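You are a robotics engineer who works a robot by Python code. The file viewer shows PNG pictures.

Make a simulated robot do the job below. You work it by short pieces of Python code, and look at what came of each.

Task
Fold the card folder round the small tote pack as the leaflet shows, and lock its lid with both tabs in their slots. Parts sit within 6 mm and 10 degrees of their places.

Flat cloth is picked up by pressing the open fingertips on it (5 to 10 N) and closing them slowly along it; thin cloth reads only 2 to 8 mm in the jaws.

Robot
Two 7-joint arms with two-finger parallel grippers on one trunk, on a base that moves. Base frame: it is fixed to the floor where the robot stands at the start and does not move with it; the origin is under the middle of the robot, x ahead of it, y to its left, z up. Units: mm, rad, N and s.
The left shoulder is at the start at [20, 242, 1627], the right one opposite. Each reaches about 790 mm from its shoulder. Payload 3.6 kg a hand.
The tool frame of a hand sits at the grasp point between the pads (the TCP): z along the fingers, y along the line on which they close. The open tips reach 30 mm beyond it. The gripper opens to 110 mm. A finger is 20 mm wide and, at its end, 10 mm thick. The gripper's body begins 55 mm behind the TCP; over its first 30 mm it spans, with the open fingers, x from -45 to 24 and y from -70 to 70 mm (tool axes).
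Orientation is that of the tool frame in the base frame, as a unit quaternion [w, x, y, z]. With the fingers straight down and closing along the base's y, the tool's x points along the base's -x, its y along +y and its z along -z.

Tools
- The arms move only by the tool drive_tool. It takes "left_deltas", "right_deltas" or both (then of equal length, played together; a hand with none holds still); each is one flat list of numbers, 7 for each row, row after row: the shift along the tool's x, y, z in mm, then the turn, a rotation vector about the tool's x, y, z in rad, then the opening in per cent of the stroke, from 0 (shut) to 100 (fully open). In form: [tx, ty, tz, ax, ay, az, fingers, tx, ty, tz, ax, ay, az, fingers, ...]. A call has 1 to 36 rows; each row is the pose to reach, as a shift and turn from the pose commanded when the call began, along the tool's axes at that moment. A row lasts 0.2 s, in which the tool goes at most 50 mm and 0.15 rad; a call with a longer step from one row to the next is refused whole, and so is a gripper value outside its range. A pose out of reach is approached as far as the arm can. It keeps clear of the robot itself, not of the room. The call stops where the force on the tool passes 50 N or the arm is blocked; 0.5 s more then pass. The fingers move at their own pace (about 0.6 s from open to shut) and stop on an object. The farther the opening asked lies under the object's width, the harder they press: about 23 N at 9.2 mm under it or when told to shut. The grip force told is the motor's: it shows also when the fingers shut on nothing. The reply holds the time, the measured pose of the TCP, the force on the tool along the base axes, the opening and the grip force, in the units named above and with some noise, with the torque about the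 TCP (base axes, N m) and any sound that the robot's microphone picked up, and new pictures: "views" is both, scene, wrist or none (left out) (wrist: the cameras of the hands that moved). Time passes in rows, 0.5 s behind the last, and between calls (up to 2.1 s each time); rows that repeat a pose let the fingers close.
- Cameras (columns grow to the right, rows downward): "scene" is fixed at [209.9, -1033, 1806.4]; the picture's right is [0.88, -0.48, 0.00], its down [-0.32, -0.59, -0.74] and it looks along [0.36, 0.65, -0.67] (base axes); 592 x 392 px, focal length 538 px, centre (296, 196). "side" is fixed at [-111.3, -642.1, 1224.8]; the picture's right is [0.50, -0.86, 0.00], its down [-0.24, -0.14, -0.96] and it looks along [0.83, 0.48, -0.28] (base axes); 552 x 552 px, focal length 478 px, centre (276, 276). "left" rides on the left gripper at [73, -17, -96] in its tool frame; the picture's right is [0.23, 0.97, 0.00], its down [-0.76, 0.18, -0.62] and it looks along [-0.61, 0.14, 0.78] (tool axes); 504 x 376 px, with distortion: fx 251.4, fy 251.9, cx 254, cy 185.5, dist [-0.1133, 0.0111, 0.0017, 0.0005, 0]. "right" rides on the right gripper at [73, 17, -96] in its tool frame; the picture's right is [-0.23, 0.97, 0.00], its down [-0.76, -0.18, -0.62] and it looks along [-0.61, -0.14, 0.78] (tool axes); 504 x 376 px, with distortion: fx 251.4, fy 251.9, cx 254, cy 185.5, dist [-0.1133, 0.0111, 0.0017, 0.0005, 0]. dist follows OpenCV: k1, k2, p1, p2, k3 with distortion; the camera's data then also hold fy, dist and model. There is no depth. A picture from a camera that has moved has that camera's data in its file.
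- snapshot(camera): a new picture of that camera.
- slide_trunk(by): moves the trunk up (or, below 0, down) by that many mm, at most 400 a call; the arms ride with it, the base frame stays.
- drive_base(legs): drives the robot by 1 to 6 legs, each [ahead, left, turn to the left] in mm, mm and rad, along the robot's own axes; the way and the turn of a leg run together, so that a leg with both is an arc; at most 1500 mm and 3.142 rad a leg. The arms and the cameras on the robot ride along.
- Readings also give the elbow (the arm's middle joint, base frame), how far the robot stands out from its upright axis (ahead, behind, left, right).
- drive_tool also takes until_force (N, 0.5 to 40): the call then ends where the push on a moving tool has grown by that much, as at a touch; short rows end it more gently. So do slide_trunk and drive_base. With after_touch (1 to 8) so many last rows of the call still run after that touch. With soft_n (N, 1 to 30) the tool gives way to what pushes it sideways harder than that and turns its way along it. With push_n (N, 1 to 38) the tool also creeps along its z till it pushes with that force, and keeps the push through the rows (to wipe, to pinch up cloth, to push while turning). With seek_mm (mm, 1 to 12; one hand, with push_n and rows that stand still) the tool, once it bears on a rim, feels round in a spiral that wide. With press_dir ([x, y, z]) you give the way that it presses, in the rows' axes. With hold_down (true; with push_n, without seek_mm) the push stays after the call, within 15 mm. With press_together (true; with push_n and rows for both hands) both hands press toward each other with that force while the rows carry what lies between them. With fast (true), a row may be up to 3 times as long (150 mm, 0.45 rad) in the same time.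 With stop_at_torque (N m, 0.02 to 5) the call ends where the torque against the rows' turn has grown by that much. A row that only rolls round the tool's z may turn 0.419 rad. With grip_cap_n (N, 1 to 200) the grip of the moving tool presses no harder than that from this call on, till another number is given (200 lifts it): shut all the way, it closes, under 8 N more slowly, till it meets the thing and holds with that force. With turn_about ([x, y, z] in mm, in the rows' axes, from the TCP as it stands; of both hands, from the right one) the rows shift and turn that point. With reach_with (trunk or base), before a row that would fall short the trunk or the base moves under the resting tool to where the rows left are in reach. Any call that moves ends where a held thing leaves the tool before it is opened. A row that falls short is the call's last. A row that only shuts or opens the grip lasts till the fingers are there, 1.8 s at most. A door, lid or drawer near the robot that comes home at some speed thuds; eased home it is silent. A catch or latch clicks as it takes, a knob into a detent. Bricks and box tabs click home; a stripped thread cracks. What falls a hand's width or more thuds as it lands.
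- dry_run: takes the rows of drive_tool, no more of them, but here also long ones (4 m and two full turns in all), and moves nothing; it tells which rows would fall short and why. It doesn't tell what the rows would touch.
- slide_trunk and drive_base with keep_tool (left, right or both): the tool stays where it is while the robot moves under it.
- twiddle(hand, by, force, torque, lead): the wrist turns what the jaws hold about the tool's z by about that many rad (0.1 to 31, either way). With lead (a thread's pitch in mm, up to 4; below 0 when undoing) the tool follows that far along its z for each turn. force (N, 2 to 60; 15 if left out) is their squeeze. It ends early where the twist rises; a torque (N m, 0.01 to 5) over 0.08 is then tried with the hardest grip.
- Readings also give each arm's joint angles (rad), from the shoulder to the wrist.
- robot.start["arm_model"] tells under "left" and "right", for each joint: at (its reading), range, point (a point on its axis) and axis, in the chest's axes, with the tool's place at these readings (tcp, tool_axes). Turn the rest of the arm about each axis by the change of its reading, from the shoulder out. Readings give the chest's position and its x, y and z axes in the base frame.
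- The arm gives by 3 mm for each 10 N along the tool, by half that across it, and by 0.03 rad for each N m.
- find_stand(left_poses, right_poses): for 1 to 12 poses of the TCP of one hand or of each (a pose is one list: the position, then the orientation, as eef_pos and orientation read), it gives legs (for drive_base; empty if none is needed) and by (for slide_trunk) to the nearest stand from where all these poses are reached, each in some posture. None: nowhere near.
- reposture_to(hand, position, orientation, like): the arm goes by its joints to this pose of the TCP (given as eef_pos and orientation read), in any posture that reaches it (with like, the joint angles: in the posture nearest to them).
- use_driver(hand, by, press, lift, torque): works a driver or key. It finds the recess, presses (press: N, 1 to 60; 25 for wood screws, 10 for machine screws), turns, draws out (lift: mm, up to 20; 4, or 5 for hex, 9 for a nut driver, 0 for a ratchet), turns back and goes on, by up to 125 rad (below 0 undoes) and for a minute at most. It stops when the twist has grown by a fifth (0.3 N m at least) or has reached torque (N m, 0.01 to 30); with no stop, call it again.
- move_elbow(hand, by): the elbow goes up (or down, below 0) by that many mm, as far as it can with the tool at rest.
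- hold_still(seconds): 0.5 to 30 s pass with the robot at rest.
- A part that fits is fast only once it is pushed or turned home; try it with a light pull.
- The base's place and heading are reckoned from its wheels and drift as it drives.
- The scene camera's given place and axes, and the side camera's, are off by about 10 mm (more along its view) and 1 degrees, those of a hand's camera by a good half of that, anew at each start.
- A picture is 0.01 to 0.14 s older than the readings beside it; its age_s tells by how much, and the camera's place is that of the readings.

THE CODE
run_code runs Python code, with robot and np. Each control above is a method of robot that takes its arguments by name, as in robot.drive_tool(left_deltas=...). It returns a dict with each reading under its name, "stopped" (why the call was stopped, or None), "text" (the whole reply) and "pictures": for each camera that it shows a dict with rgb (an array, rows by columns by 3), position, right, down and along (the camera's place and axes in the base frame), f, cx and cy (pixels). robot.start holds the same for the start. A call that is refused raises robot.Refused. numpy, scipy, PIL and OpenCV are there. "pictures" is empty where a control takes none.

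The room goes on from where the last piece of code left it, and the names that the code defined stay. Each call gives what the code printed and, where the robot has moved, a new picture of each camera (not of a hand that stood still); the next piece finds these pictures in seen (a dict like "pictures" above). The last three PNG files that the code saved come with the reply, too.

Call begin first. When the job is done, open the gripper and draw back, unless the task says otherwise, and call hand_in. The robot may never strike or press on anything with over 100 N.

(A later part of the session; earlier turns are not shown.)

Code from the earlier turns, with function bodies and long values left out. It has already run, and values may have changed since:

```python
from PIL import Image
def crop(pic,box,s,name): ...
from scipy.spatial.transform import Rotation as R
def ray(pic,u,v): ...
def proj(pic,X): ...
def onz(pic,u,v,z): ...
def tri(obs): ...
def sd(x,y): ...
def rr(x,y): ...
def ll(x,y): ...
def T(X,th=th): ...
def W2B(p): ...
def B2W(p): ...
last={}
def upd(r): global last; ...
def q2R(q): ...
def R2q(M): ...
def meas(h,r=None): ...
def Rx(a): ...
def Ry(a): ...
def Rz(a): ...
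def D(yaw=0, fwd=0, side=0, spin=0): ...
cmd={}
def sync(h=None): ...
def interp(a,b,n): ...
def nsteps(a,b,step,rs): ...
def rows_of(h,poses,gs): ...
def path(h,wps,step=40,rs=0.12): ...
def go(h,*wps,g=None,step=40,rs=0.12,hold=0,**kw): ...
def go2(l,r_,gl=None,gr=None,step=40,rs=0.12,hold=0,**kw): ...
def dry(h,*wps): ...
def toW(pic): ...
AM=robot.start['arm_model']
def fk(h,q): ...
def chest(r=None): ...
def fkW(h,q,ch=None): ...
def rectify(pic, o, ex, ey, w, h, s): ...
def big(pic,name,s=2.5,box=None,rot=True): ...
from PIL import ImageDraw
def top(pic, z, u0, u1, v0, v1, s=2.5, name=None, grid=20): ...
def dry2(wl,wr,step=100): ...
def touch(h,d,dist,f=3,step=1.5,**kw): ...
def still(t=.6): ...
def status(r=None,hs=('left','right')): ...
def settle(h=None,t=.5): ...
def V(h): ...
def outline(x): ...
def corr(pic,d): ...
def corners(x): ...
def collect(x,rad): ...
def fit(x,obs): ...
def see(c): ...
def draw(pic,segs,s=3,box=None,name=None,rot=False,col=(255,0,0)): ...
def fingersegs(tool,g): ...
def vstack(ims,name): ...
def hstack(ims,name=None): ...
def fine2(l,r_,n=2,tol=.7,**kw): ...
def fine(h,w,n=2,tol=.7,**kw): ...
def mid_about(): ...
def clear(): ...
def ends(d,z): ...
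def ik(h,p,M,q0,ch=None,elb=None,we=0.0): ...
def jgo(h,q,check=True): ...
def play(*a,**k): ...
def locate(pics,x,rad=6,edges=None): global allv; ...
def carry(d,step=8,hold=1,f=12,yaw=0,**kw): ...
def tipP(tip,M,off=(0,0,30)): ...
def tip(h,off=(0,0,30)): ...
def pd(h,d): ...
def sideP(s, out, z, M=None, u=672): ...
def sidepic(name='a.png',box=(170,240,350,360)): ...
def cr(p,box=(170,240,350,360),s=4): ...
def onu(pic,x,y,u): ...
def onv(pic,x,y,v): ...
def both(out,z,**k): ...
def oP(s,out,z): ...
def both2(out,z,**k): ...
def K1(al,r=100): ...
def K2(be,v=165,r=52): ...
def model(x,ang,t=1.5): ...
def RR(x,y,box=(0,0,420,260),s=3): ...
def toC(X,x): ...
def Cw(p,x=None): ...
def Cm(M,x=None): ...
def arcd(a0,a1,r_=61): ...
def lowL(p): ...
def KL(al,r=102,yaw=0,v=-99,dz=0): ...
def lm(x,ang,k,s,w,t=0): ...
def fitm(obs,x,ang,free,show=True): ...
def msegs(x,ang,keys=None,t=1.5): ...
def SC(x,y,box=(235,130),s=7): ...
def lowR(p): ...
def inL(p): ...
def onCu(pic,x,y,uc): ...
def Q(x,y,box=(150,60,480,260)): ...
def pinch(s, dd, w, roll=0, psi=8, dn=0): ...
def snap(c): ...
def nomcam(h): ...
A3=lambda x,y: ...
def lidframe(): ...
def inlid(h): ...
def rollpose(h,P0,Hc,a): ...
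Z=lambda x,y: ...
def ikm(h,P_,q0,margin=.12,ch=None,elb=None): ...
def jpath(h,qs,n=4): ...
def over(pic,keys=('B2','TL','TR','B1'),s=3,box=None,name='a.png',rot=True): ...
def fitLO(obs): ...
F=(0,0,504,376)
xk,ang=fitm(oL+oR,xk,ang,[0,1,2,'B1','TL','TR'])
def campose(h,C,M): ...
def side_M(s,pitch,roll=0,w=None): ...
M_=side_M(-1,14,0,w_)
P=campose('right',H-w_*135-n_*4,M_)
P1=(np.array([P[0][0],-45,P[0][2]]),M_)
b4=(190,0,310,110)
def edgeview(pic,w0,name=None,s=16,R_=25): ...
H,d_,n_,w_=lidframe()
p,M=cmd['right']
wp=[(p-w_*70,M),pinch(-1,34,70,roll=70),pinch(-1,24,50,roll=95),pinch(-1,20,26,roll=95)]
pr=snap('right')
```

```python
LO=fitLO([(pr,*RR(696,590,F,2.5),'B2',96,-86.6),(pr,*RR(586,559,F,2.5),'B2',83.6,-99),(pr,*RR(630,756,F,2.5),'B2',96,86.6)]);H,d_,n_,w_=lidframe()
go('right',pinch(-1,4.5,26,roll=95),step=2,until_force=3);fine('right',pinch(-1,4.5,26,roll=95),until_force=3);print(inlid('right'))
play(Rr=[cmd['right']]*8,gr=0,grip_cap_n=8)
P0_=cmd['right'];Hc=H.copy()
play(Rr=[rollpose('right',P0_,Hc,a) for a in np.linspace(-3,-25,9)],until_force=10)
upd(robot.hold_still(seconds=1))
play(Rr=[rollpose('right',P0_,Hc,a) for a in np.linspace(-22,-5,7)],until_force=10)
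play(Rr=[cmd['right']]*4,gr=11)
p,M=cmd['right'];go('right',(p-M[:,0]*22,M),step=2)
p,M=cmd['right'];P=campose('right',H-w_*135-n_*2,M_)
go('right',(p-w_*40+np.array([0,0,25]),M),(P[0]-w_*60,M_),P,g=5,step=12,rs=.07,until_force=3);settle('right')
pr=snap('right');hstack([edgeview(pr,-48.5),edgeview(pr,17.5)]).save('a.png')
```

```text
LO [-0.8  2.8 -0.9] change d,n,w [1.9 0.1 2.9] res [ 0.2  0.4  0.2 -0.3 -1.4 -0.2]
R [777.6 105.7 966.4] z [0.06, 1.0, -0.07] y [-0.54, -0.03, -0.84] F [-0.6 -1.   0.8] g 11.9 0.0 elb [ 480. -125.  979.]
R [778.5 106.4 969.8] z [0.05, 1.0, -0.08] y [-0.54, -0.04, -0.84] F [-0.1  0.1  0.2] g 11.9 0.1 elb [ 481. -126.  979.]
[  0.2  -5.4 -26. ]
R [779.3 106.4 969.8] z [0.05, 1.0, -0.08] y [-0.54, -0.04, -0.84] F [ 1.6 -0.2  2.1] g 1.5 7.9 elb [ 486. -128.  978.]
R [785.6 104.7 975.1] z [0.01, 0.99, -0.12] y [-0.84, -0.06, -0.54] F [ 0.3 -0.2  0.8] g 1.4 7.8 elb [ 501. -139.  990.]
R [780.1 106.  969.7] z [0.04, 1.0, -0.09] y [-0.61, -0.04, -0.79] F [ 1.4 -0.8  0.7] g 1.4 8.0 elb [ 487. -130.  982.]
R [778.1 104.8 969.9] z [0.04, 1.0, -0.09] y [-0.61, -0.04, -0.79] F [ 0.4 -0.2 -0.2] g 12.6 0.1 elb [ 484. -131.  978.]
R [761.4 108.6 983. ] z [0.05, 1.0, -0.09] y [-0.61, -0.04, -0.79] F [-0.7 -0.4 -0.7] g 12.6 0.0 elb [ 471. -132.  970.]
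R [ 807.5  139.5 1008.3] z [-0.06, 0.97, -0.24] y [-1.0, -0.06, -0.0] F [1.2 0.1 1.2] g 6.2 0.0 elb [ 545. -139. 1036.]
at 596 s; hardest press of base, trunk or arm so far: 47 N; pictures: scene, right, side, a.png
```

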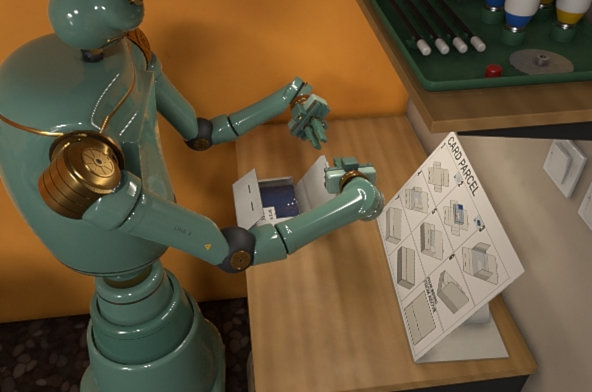

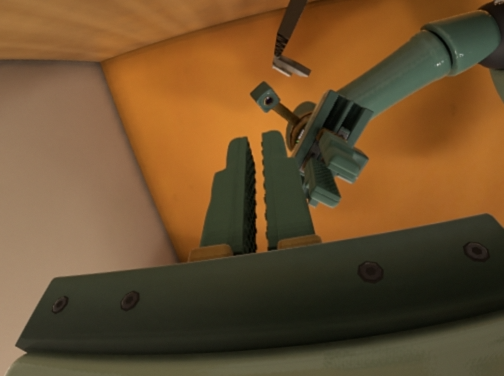

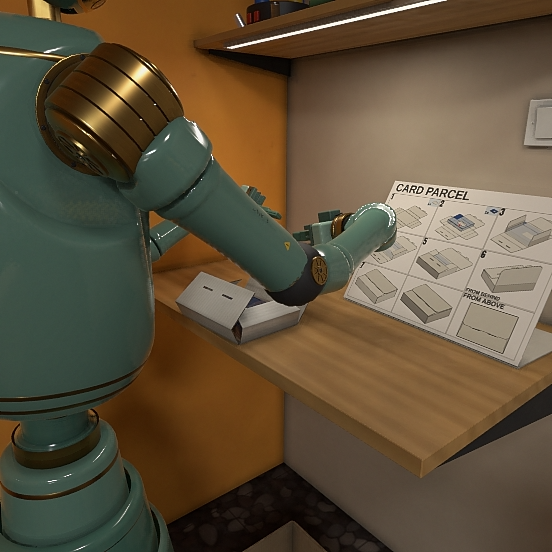

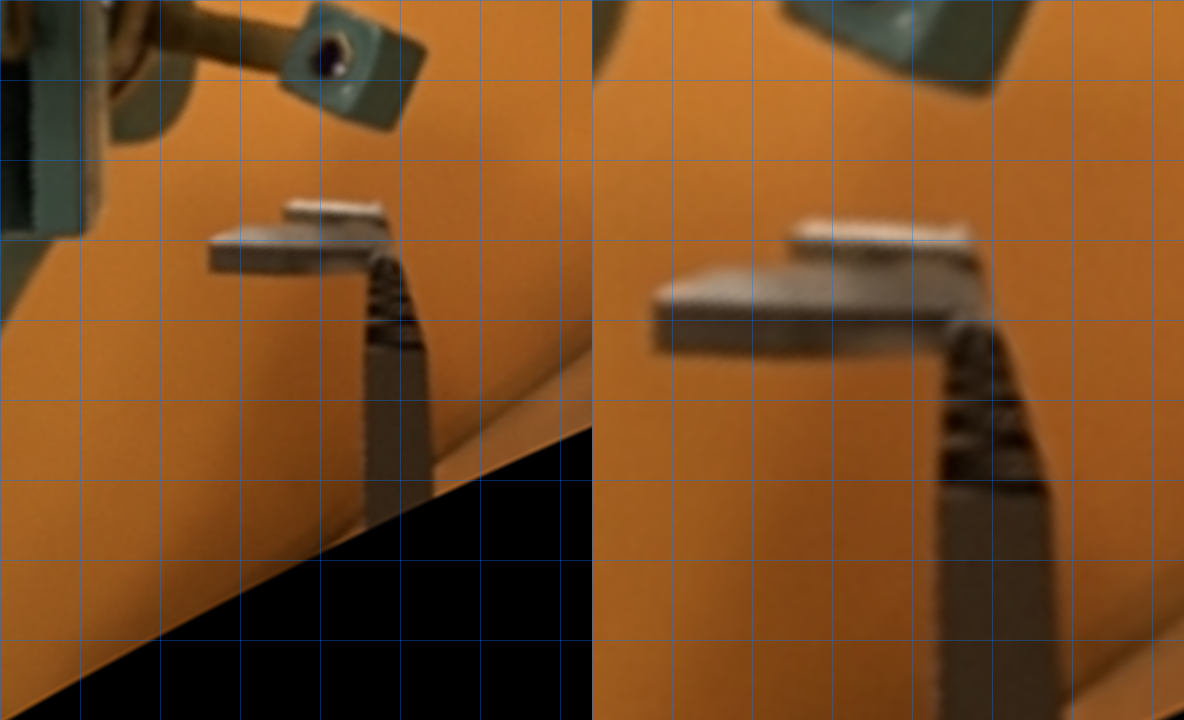

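```python
ang['TR']=90;LO=np.zeros(3)
def Cp(u,v,z): return np.array([xk[0],xk[1],0])+Rz(xk[2])@np.array([u,v,0.])+np.array([0,0,z])
def ML(pitch=38,yaw=20): return Rz(xk[2]+yaw)@side_M(1,pitch)
def MR(pitch=42,yaw=0): return Rz(xk[2]+yaw)@side_M(-1,pitch)
print(ML().round(2))
qL=np.array(last['left_joint angles']);qR=np.array(last['right_joint angles']);print(qL,qR,AM['left']['range'])
c,C=chest();print(c)
for dc in([0,0,0],[-100,0,0],[-100,0,60],[-100,-40,60],[-150,0,60]):
  for h,q0,P in(('left',qL,tipP(Cp(-48,35,891),ML(),(10,0,30))),('right',qR,tipP(Cp(-5,-25,893),MR(),(10,0,30))),('right',qR,tipP(Cp(175,-25,940),MR(20),(10,0,30)))):
    ch=(c+np.array(dc),C);q,e=ik(h,*P,q0,ch);pts=fkW(h,q,ch)[2]
    print(dc,h,q.round(2),round(e,3),'elb',pts[3].round(),'d',round(np.hypot(*(pts[3]-ch[0])[:2])),'wr',pts[5].round())
dry('left',(np.array([700,230,1050.]),ML(15,5)),tipP(Cp(-70,35,960),ML(),(10,0,30)),tipP(Cp(-48,35,891),ML(),(10,0,30)))
```

```text
[[-0.2  0.9  0.3]
 [ 0.6  0.4 -0.7]
 [-0.8  0.  -0.6]]
[ 0.5  0.1  0.1  1.6  2.2 -1.9 -1.5] [ 0.9 -0.  -0.4  1.   2.  -1.6 -0.9] [[-1.15192, 2.96706], [-0.40143, 2.56563], [-2.56563, 2.56563], [0.03491, 2.51327], [-2.86234, 2.86234], [-2.86234, 2.86234], [-3.00197, 3.00197]]
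[ 292.5   88.2 1242.8]
[0, 0, 0] left [-0.2 -0.1  0.1  2.3  1.4 -2.  -0.4] 0.0 elb [247. 313. 935.] d 229 wr [ 518.  334. 1034.]
[0, 0, 0] right [ 0.4  0.2 -0.7  1.9  1.6 -1.7 -0.3] 0.0 elb [ 432. -211.  958.] d 330 wr [ 641.  -33. 1048.]
[0, 0, 0] right [ 0.9  0.  -0.4  0.9  2.  -1.6 -0.9] 0.0 elb [ 546. -149. 1035.] d 348 wr [ 824.  -68. 1025.]
[-100, 0, 0] left [ 0.1  0.1 -0.   2.   1.4 -1.8 -0.3] 0.0 elb [249. 352. 930.] d 270 wr [ 518.  334. 1034.]
[-100, 0, 0] right [ 0.7  0.1 -0.6  1.4  1.7 -1.6 -0.5] 0.0 elb [ 401. -186.  995.] d 345 wr [ 641.  -33. 1048.]
[-100, 0, 0] right [ 1.3 -0.1 -0.7  0.2  2.2 -1.4 -1.4] 0.393 elb [ 503. -110. 1137.] d 368 wr [ 773.  -70. 1041.]
[-100, 0, 60] left [ 0.1 -0.   0.   1.9  1.4 -1.7 -0.6] 0.0 elb [232. 326. 988.] d 241 wr [ 518.  334. 1034.]
[-100, 0, 60] right [ 0.6  0.1 -0.6  1.3  1.6 -1.5 -0.7] 0.0 elb [ 388. -174. 1044.] d 327 wr [ 641.  -33. 1048.]
[-100, 0, 60] right [ 1.2 -0.1 -0.6  0.2  2.2 -1.4 -1.5] 0.561 elb [ 492. -109. 1172.] d 359 wr [ 753.  -69. 1053.]
[-100, -40, 60] left [ 0.1  0.1  0.1  1.9  1.5 -1.8 -0.6] 0.0 elb [233. 309. 989.] d 264 wr [ 518.  334. 1034.]
[-100, -40, 60] right [ 0.7  0.  -0.7  1.2  1.5 -1.5 -0.7] 0.0 elb [ 396. -187. 1049.] d 311 wr [ 641.  -33. 1048.]
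[-100, -40, 60] right [ 1.2 -0.1 -0.8  0.2  2.3 -1.2 -1.5] 0.613 elb [ 489. -130. 1173.] d 346 wr [ 747.  -72. 1055.]
[-150, 0, 60] left [ 0.2  0.  -0.   1.7  1.4 -1.7 -0.6] 0.0 elb [231. 339. 995.] d 266 wr [ 518.  334. 1034.]
[-150, 0, 60] right [ 0.8  0.  -0.6  1.   1.6 -1.5 -0.9] 0.0 elb [ 379. -151. 1077.] d 337 wr [ 641.  -33. 1048.]
[-150, 0, 60] right [ 1.2 -0.1 -0.4  0.2  1.9 -1.2 -1.5] 0.905 elb [ 445. -109. 1179.] d 361 wr [ 709.  -67. 1067.]
left hand would fall short: row 5 (row 5: joint 4 at its end (1 is at the shoulder); short by 16.0 mm and 0.052 rad; another posture of the arm reaches the last pose; with reach_with the robot looks for a place from which the rows are in reach)
at 596 s; hardest press of base, trunk or arm so far: 47 N; pictures: scene, side
```

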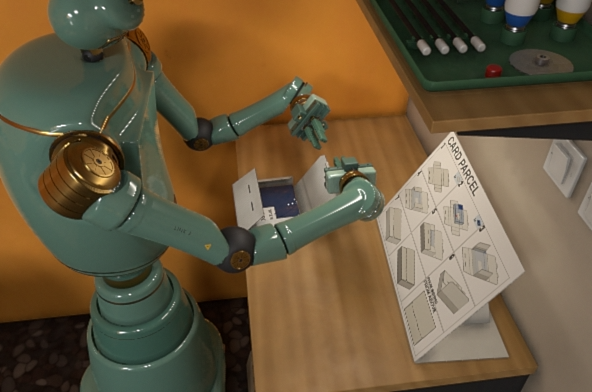

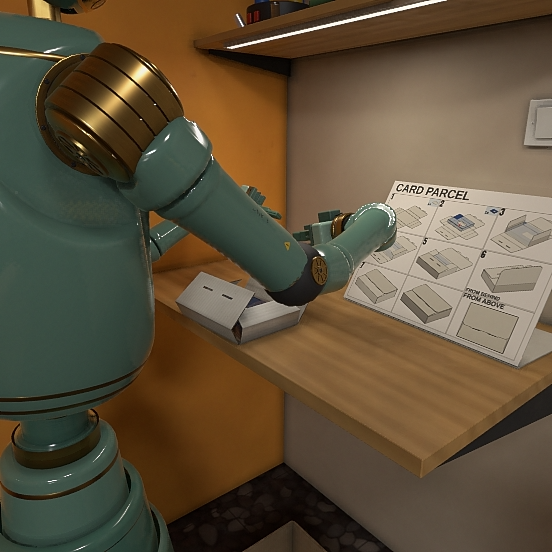

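```python
r=upd(robot.drive_base(legs=[[-45,0,0]]));print(r['stopped']);settle();status();clear()
wl=[(np.array([670,230,1040.]),ML(15,5)),tipP(Cp(-60,38,965),ML(36,15),(10,0,30))]
dry('left',*wl,tipP(Cp(-48,38,891),ML(36,15),(10,0,30)))
go('left',wl[0],g=0,step=15,rs=.08);clear()
```

```text
None
L [ 713.5  215.3 1041.4] z [0.16, -0.98, -0.08] y [0.6, 0.04, 0.8] F [-0.9  0.8  0.4] g 12.5 0.0 elb [409. 372. 963.]
R [ 763.9  139.1 1008.5] z [-0.06, 0.97, -0.24] y [-1.0, -0.06, -0.0] F [ 0.  -0.1  0. ] g 6.2 0.0 elb [ 503. -138. 1034.]
left elbow rel [ 160.  284. -279.] dist 326 | right elbow rel [ 254. -226. -208.] dist 340 | base [216.  89.] wall gap 111
every row is in reach
L [ 668.8  232.8 1040.9] z [0.14, -0.95, -0.26] y [0.99, 0.15, 0.0] F [-0.1  0.1  0.6] g 0.0 18.0 elb [382. 448. 974.]
left elbow rel [ 132.  360. -268.] dist 383 | right elbow rel [ 254. -226. -207.] dist 340 | base [216.  89.] wall gap 50
at 601 s; hardest press of base, trunk or arm so far: 47 N; pictures: scene, right, left, side
```

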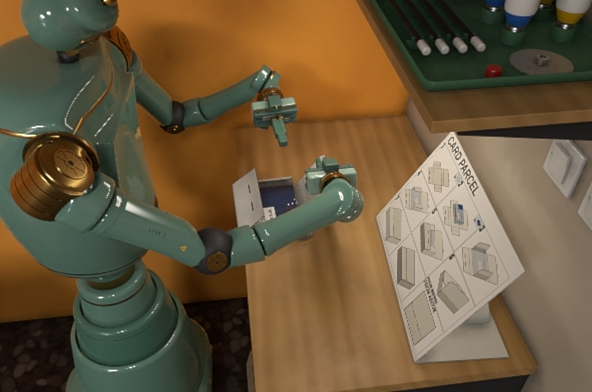

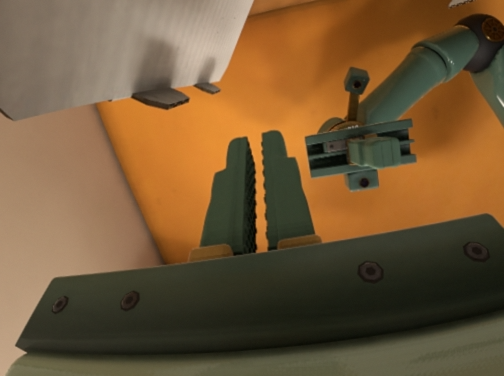

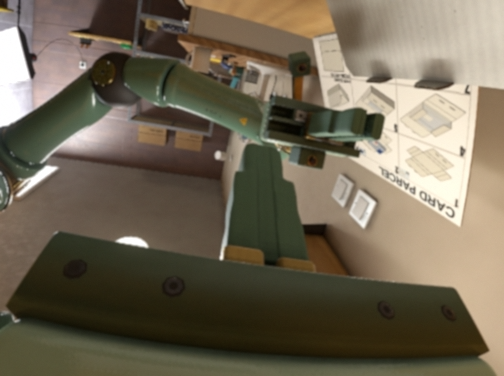

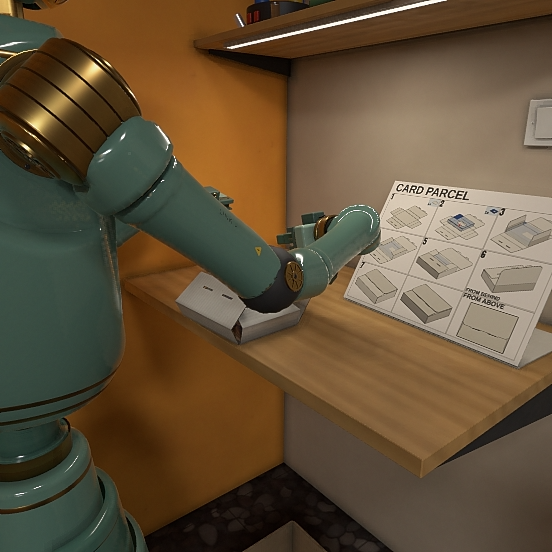

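```python
def wgap(): 
    b=B2W(list(last['robot x, y, heading'][:2])+[0]);return 567-b[1]-last['stands out'][2]
def elb(h,by):
    r=upd(robot.move_elbow(hand=h,by=by));print('elbow',h,by,r['stopped'],B2W(r[h+'_elbow']).round(),'gap',round(wgap()));return r
def ggo(*wps,step=12,rs=.05,n=2,lim=55,**kw):
    ps=path('left',wps,step,rs)
    for i in range(0,len(ps),n):
        r=play(L=ps[i:i+n],quiet=True,**kw);print(B2W(last['left_elbow']).round(),round(wgap()),end='; ')
        if r['stopped']: return r
        if wgap()<lim:
            elb('left',-25)
            if wgap()<lim-15: print('too near');return r
    print();status(hs=['left']);return r
elb('left',-30);clear()
ggo(wl[1]);clear()
pl=snap('left');over(pl,None,2.5)
```

```text
elbow left -30 None [383. 391. 958.] gap 99
left elbow rel [ 134.  303. -285.] dist 331 | right elbow rel [ 254. -226. -208.] dist 340 | base [216.  89.] wall gap 99
[365. 391. 948.] 106; [347. 390. 942.] 118; [326. 389. 937.] 119; [308. 389. 933.] 125; [284. 385. 931.] 126; 
L [566.8 203.2 988.9] z [0.25, -0.77, -0.59] y [0.95, 0.32, -0.0] F [ 1.6 -1.8  0.2] g 0.0 17.8 elb [284. 385. 931.]
left elbow rel [  34.  297. -311.] dist 299 | right elbow rel [ 256. -228. -207.] dist 343 | base [216.  89.] wall gap 126
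at 606 s; hardest press of base, trunk or arm so far: 47 N; pictures: scene, left, side, a.png
```

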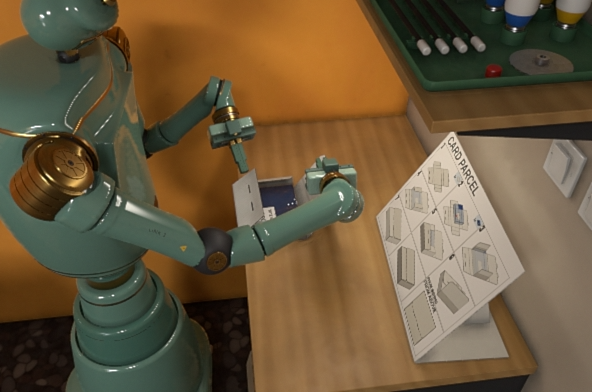

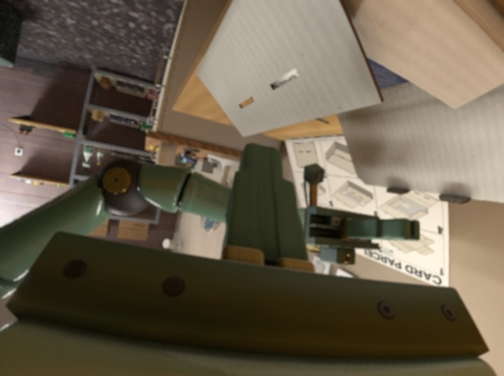

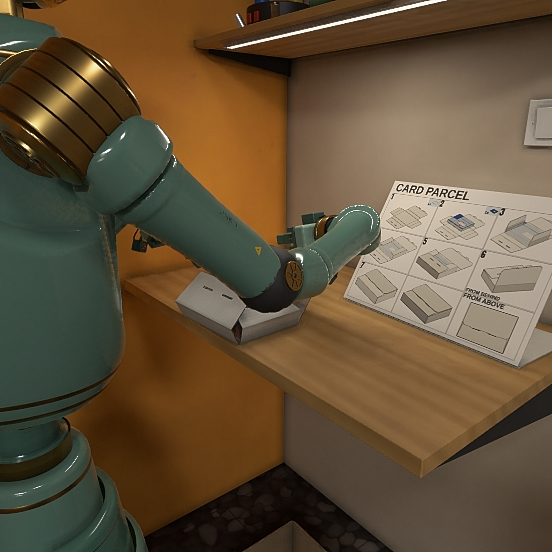

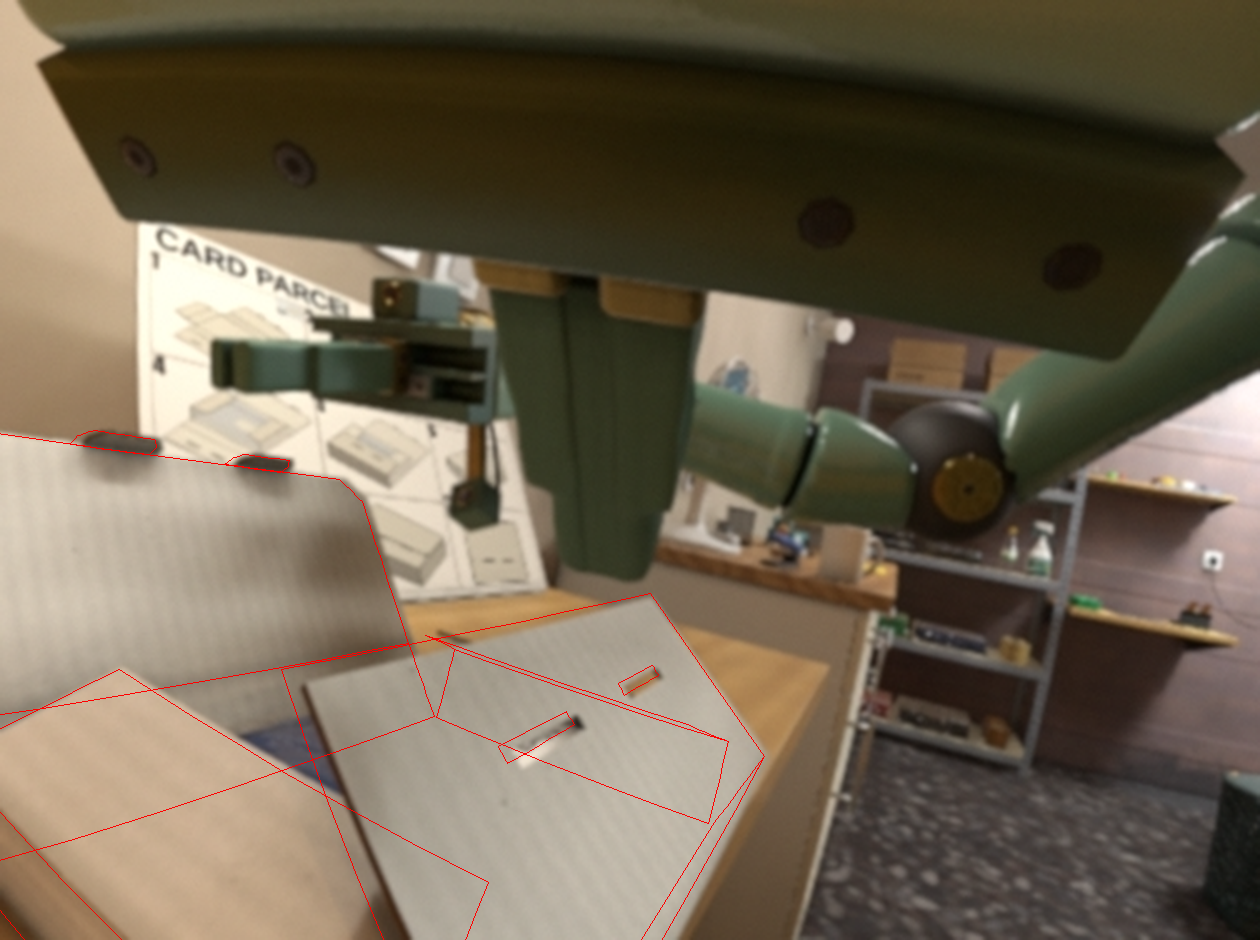

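```python
oL=[(pl,*RR(304,684,F,2.5),'F2',81.5,91.7),(pl,*RR(651,597,F,2.5),'F2',81.5,-91.7),(pl,*RR(765,757,F,2.5),'F2',0,-99),(pl,*RR(343,479,F,2.5),'B2',96,-86.6),(pl,*RR(364,502,F,2.5),'B2',83.6,-99),(pl,*RR(158,445,F,2.5),'TL',10.5,21),(pl,*RR(119,670,F,2.5),'L2',42,62.3),(pl,*RR(548,742,F,2.5),'F2',52.5,33.5),(pl,*RR(643,682,F,2.5),'F2',52.5,-33.5)]
xk,ang=fitm(oL,xk,ang,[0,1,2,'B1','F1','F2','L2'])
M1=ML(36,15);cor=(10,9,30)   # the fingertip corner nearest the slots
def flapP(F1,F2,s=38,w=38,dn=0): return tipP(lm(xk,dict(ang,F1=F1,F2=F2),'F2',s,w,.75+dn),M1,cor)
f1,f2=ang['F1'],ang['F2']
print(toC(tip('left',cor),xk),toC(lm(xk,ang,'F2',38,38),xk))
ggo(flapP(f1,f2,dn=6),step=8)
ps=[flapP(f1,f2,dn=d) for d in(4,2,0)]+[flapP(f1+(90-f1)*t,f2+(88-f2)*t) for t in np.linspace(.06,1,17)]
play(L=ps,until_force=7);clear()
pl=snap('left');over(pl,None,2.5);draw(pl,msegs(xk,dict(ang,F1=90,F2=88),['F1','F2'],t=.75),2.5,None,'a.png',True);sidepic('b.png')
```

```text
[633.7 147.2   4.5] {'R1': 82.3, 'R2': 76.1, 'L1': 81.4, 'L2': 66.1, 'F1': 65.8, 'F2': 72.8, 'B1': 53.2, 'B2': 0.0, 'T': 0.0, 'TR': 90.0, 'TL': 88.0} res [ 2.  0.  0. -0. -1.  0.  1.  0.  0.  1.  0.  2. -2.  1. -2.  1. -1. -0.]
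[-49.3  45.3 963.2] [-61.5  38.  911.7]
[269. 369. 930.] 143; [255. 364. 930.] 153; [242. 351. 931.] 165; [235. 342. 930.] 170; 
L [548.5 194.5 942.3] z [0.27, -0.76, -0.59] y [0.94, 0.33, -0.0] F [ 0.3  0.3 -0.5] g 0.0 18.0 elb [235. 342. 930.]
L [579.2 197.4 919.8] z [0.27, -0.76, -0.58] y [0.94, 0.33, -0.0] F [-0.5  0.6  2.6] g 0.0 18.0 elb [257. 334. 929.]
left elbow rel [   8.  246. -313.] dist 247 | right elbow rel [ 253. -223. -206.] dist 337 | base [216.  89.] wall gap 167
at 614 s; hardest press of base, trunk or arm so far: 47 N; pictures: scene, left, side, a.png, b.png
```

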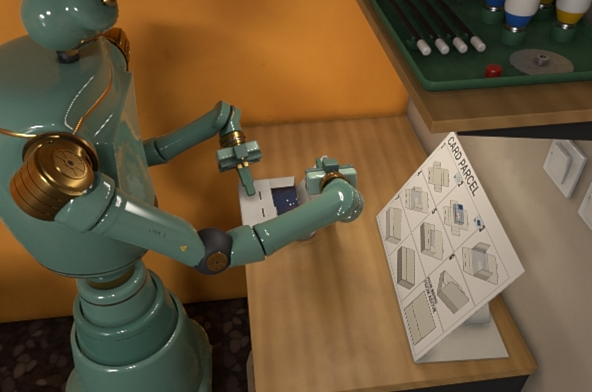

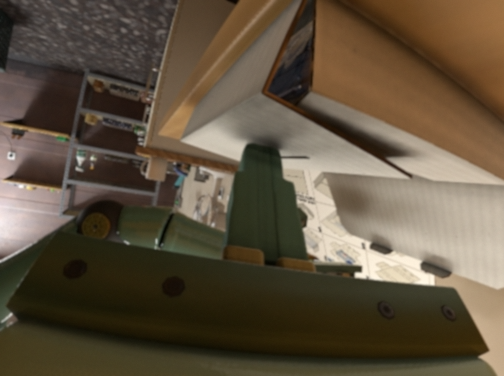

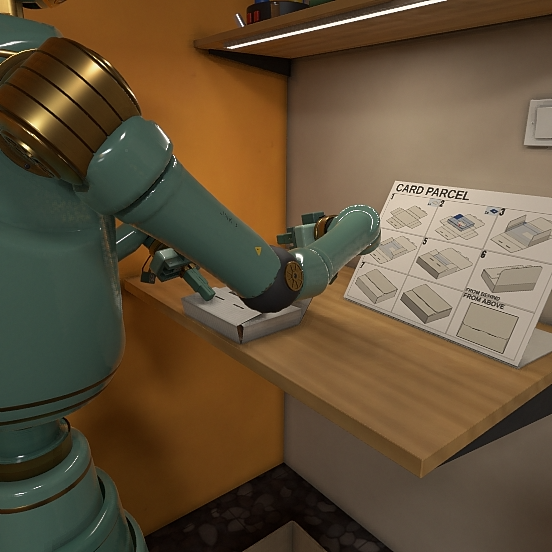

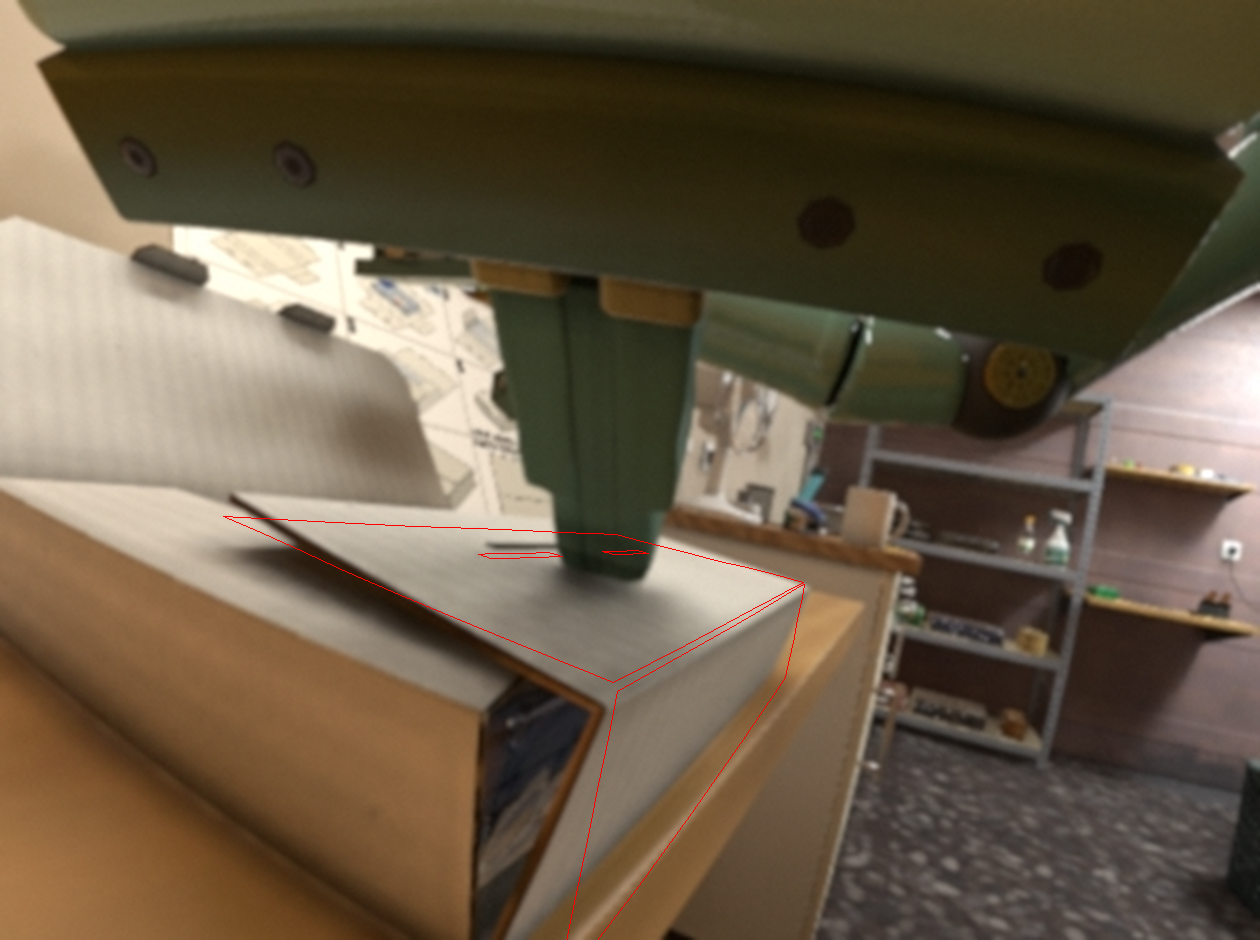

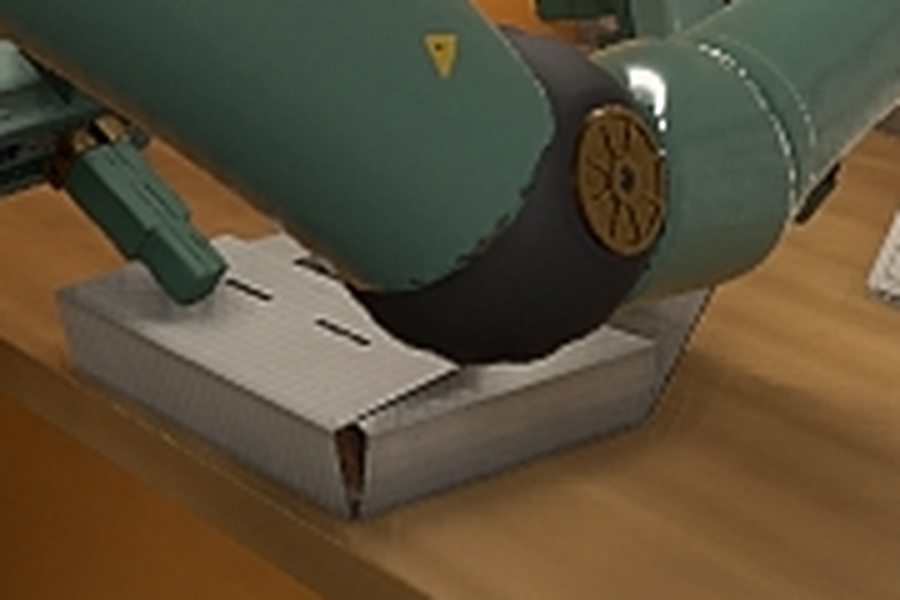

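```python
oL=[(pl,*RR(232,497,F,2.5),'F2',81.5,91.7),(pl,*RR(600,710,F,2.5),'F2',0,99),(pl,*RR(802,585,F,2.5),'F2',0,-99),(pl,*RR(479,712,F,2.5),'L1',35.6,-72.5),(pl,*RR(385,353,F,2.5),'B2',96,-86.6),(pl,*RR(18,217,F,2.5),'B2',96,86.6),(pl,*RR(518,545,F,2.5),'F2',52.5,33.5),(pl,*RR(180,489,F,2.5),'L2',42,62.3)]
xk,ang=fitm(oL,xk,ang,[0,1,2,'B1','F1','F2','L1','L2'])
print(toC(tip('left',cor),xk))
r=touch('left',[0,0,-1],8,f=4,step=.5);print(toC(tip('left',cor),xk))
pl=snap('left');over(pl,None,2.5)
```

```text
[641.4 147.5   3.7] {'R1': 82.3, 'R2': 76.1, 'L1': 76.8, 'L2': 98.8, 'F1': 77.7, 'F2': 96.5, 'B1': 53.6, 'B2': 0.0, 'T': 0.0, 'TR': 90.0, 'TL': 88.0} res [ 2.  1. -0.  6. -2. -1. -0.  1.  1. -0. -0.  0. -3. -1.  2.  0.]
[-45.1  38.5 894.1]
L [579.7 196.8 915.7] z [0.27, -0.76, -0.59] y [0.94, 0.33, -0.0] F [0.1 0.8 2.6] g 0.0 18.1 elb [254. 334. 928.]
STOPPED stopped in row 10 (left hand): the force on the tool changed by as much as 
[-44.8  37.8 890. ]
at 616 s; hardest press of base, trunk or arm so far: 47 N; pictures: scene, left, side, a.png
```

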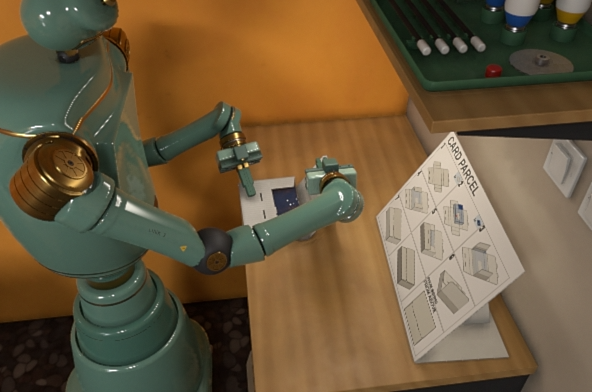

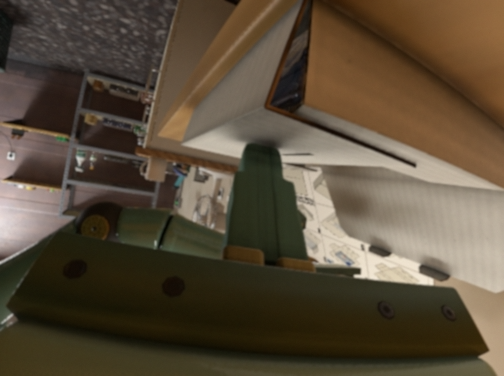

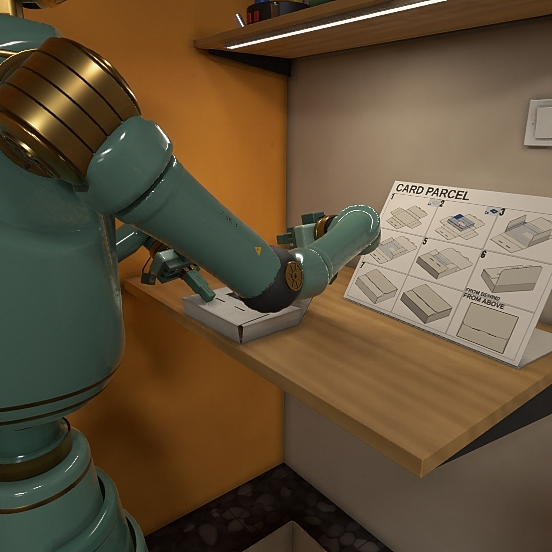

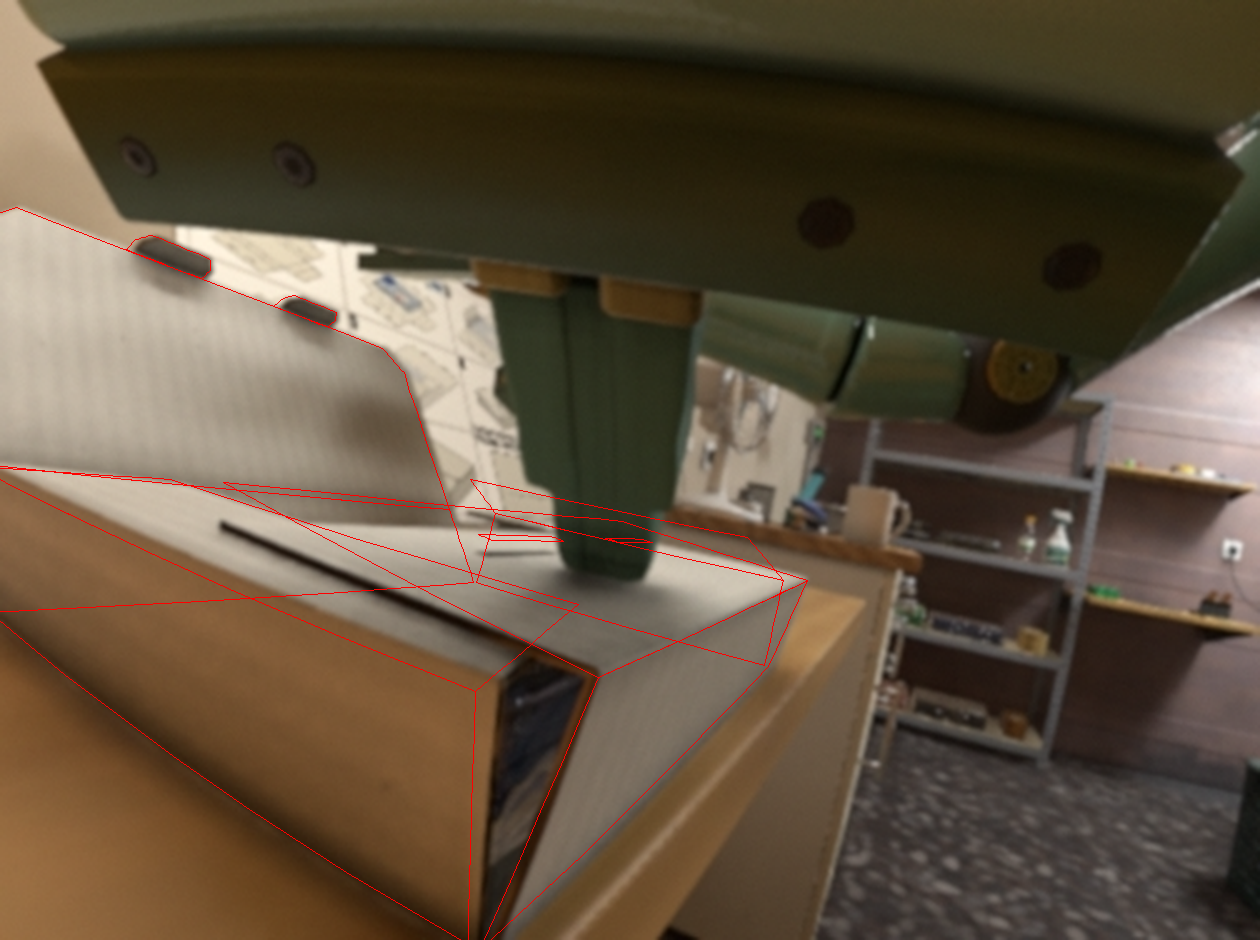

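```python
eu=Rz(xk[2])@np.array([1.,0,0]);ev=Rz(xk[2])@np.array([0,1.,0]);ez=np.array([0,0,1.])
p,M=cmd['left'];go('left',(p-ez*1.5,M),step=.5,hold=3)
p,M=cmd['left'];go('left',(p+eu*7,M),step=.7,hold=3,until_force=10)
print(toC(tip('left',cor),xk));clear()
pl=snap('left');over(pl,None,2.5);sidepic('b.png')
```

```text
L [579.5 198.1 914.1] z [0.27, -0.77, -0.58] y [0.94, 0.33, -0.0] F [-0.1 -0.2  4.7] g 0.0 18.1 elb [256. 336. 929.]
L [585.4 198.3 914.1] z [0.27, -0.77, -0.58] y [0.94, 0.33, -0.0] F [-0.2 -0.5  5. ] g 0.0 17.7 elb [263. 336. 926.]
[-39.   38.8 888.5]
left elbow rel [  14.  248. -317.] dist 248 | right elbow rel [ 253. -223. -206.] dist 338 | base [216.  89.] wall gap 166
at 620 s; hardest press of base, trunk or arm so far: 47 N; pictures: scene, left, side, a.png, b.png
```

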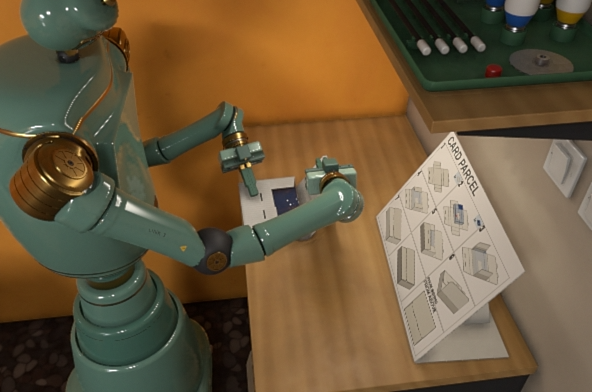

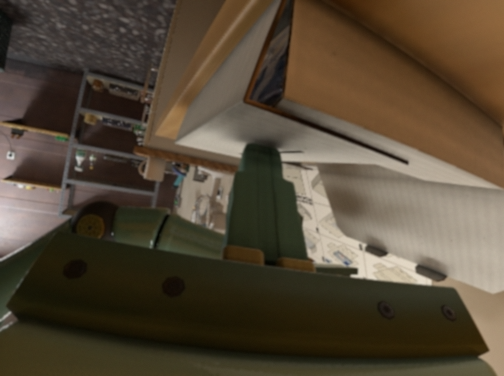

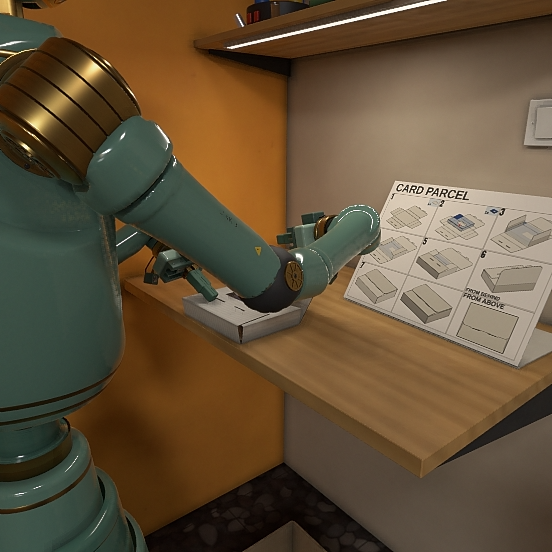

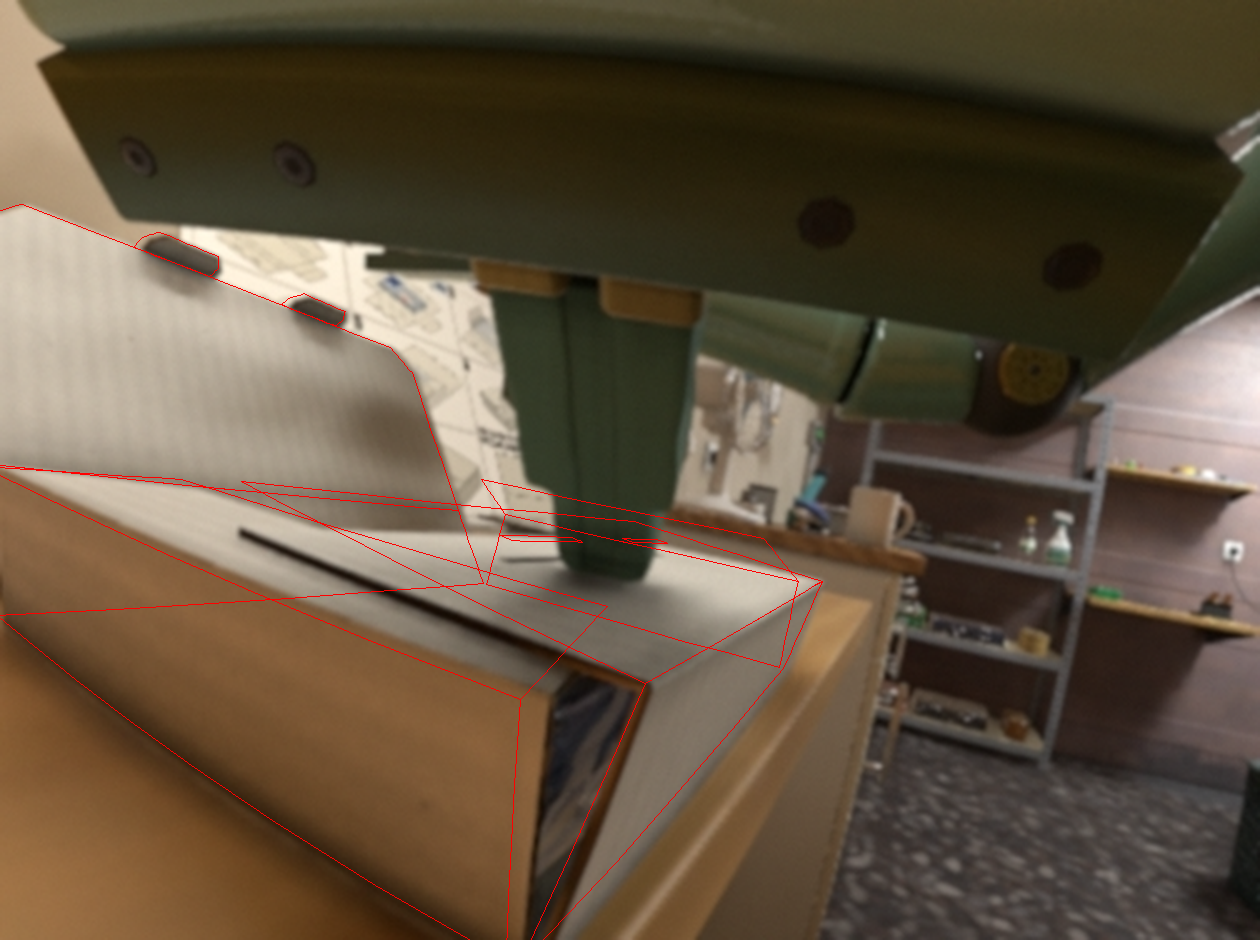

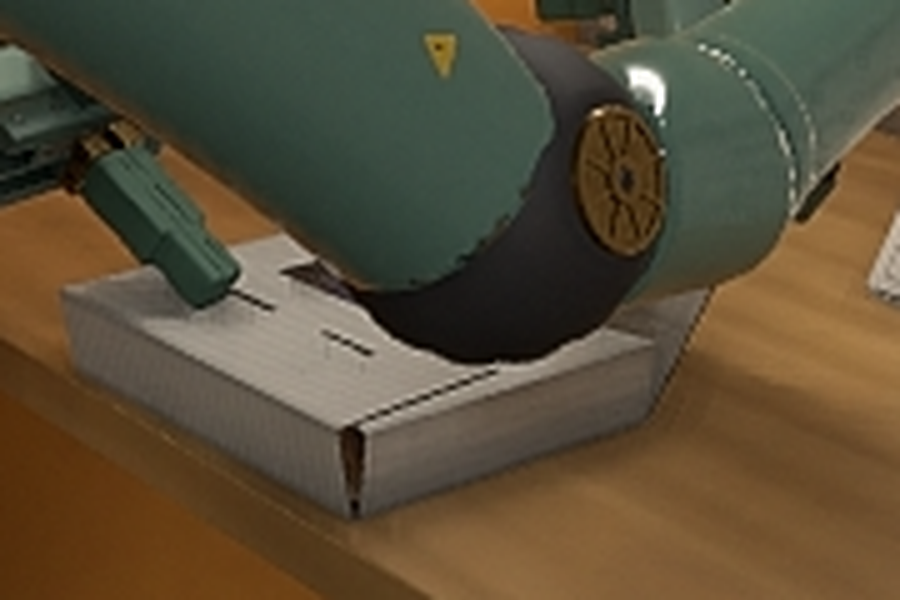

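```python
p,M=cmd['left'];go('left',(p-eu*8,M),step=1.5)
corR=(10,9,30)
def RP(u,z,pitch,yaw=0,v=-25): return tipP(Cp(u,v,z),MR(pitch,yaw),corR)
print(toC(tip('right',corR),xk))
wr=[RP(150,995,16,v=-25),RP(176,990,18),RP(176,948,20)]
dry('right',*wr)
r=go('right',*wr,g=0,step=10,rs=.05,until_force=4);clear();print(toC(tip('right',corR),xk))
```

```text
L [579.2 198.2 916.2] z [0.27, -0.77, -0.58] y [0.94, 0.33, -0.0] F [0.1 0.  3.2] g 0.0 18.6 elb [256. 334. 926.]
[112.6  10.5 991.5]
right hand would fall short: row 3 (row 3: the arm is stretched; short by 38.0 mm and 0.035 rad; the last pose is in reach with the trunk moved by -100.0 mm; with reach_with the robot looks for a place from which the rows are in reach)
R [ 826.5  110.2 1008. ] z [-0.05, 0.95, -0.31] y [-1.0, -0.06, -0.0] F [-0.4 -0.7 -0.7] g 0.1 3.3 elb [ 564. -113. 1149.]
  > right hand out of reach, approached as far as the arm can: row 10 (row 10: the arm is stretched; short by 8.0 mm and 0.0 rad)
left elbow rel [   6.  252. -315.] dist 252 | right elbow rel [ 317. -200.  -94.] dist 375 | base [216.  89.] wall gap 167
[173.6 -23.5 989.3]
at 625 s; hardest press of base, trunk or arm so far: 47 N; pictures: scene, right, left, side
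```

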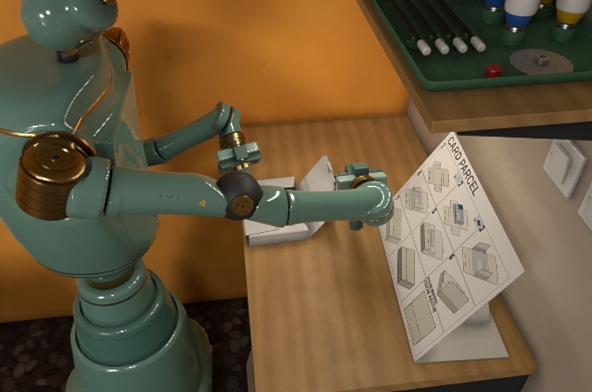

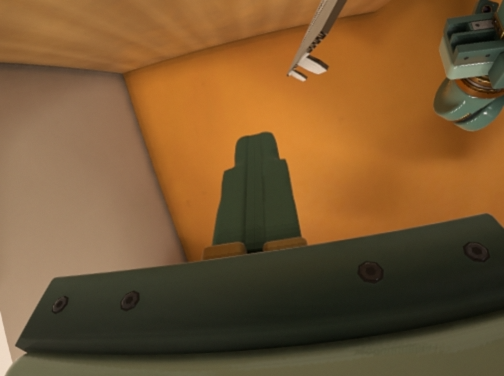

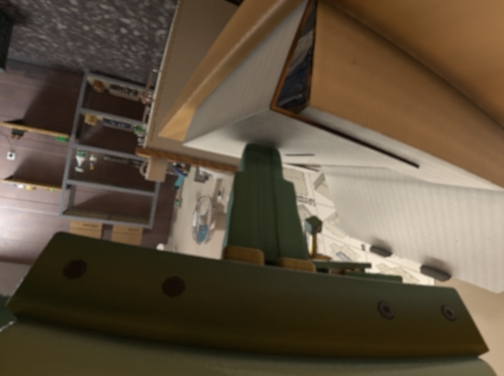

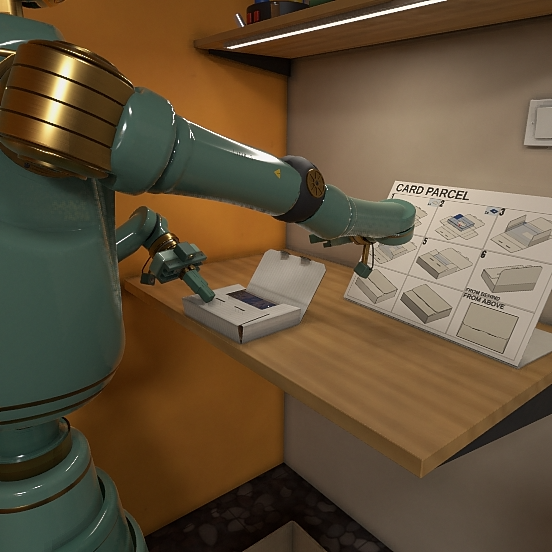

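```python
wr=[RP(170,988,40,-18,v=-15),RP(170,946,40,-18,v=-15)]
r=dry('right',*wr)
if 'every row' in r['text']:
    r=go('right',*wr,step=8,rs=.05,until_force=3);clear();print(toC(tip('right',corR),xk))
pr=snap('right');over(pr,None,2.5)
```

```text
every row is in reach
R [818.7 124.5 972.7] z [0.18, 0.74, -0.64] y [-0.97, 0.24, -0.0] F [-0.3 -0.2 -0.3] g 0.1 3.6 elb [ 527. -147. 1069.]
left elbow rel [   9.  254. -313.] dist 254 | right elbow rel [ 280. -234. -172.] dist 365 | base [216.  89.] wall gap 167
[172.  -15.8 945.7]
at 629 s; hardest press of base, trunk or arm so far: 47 N; pictures: scene, right, side, a.png
```

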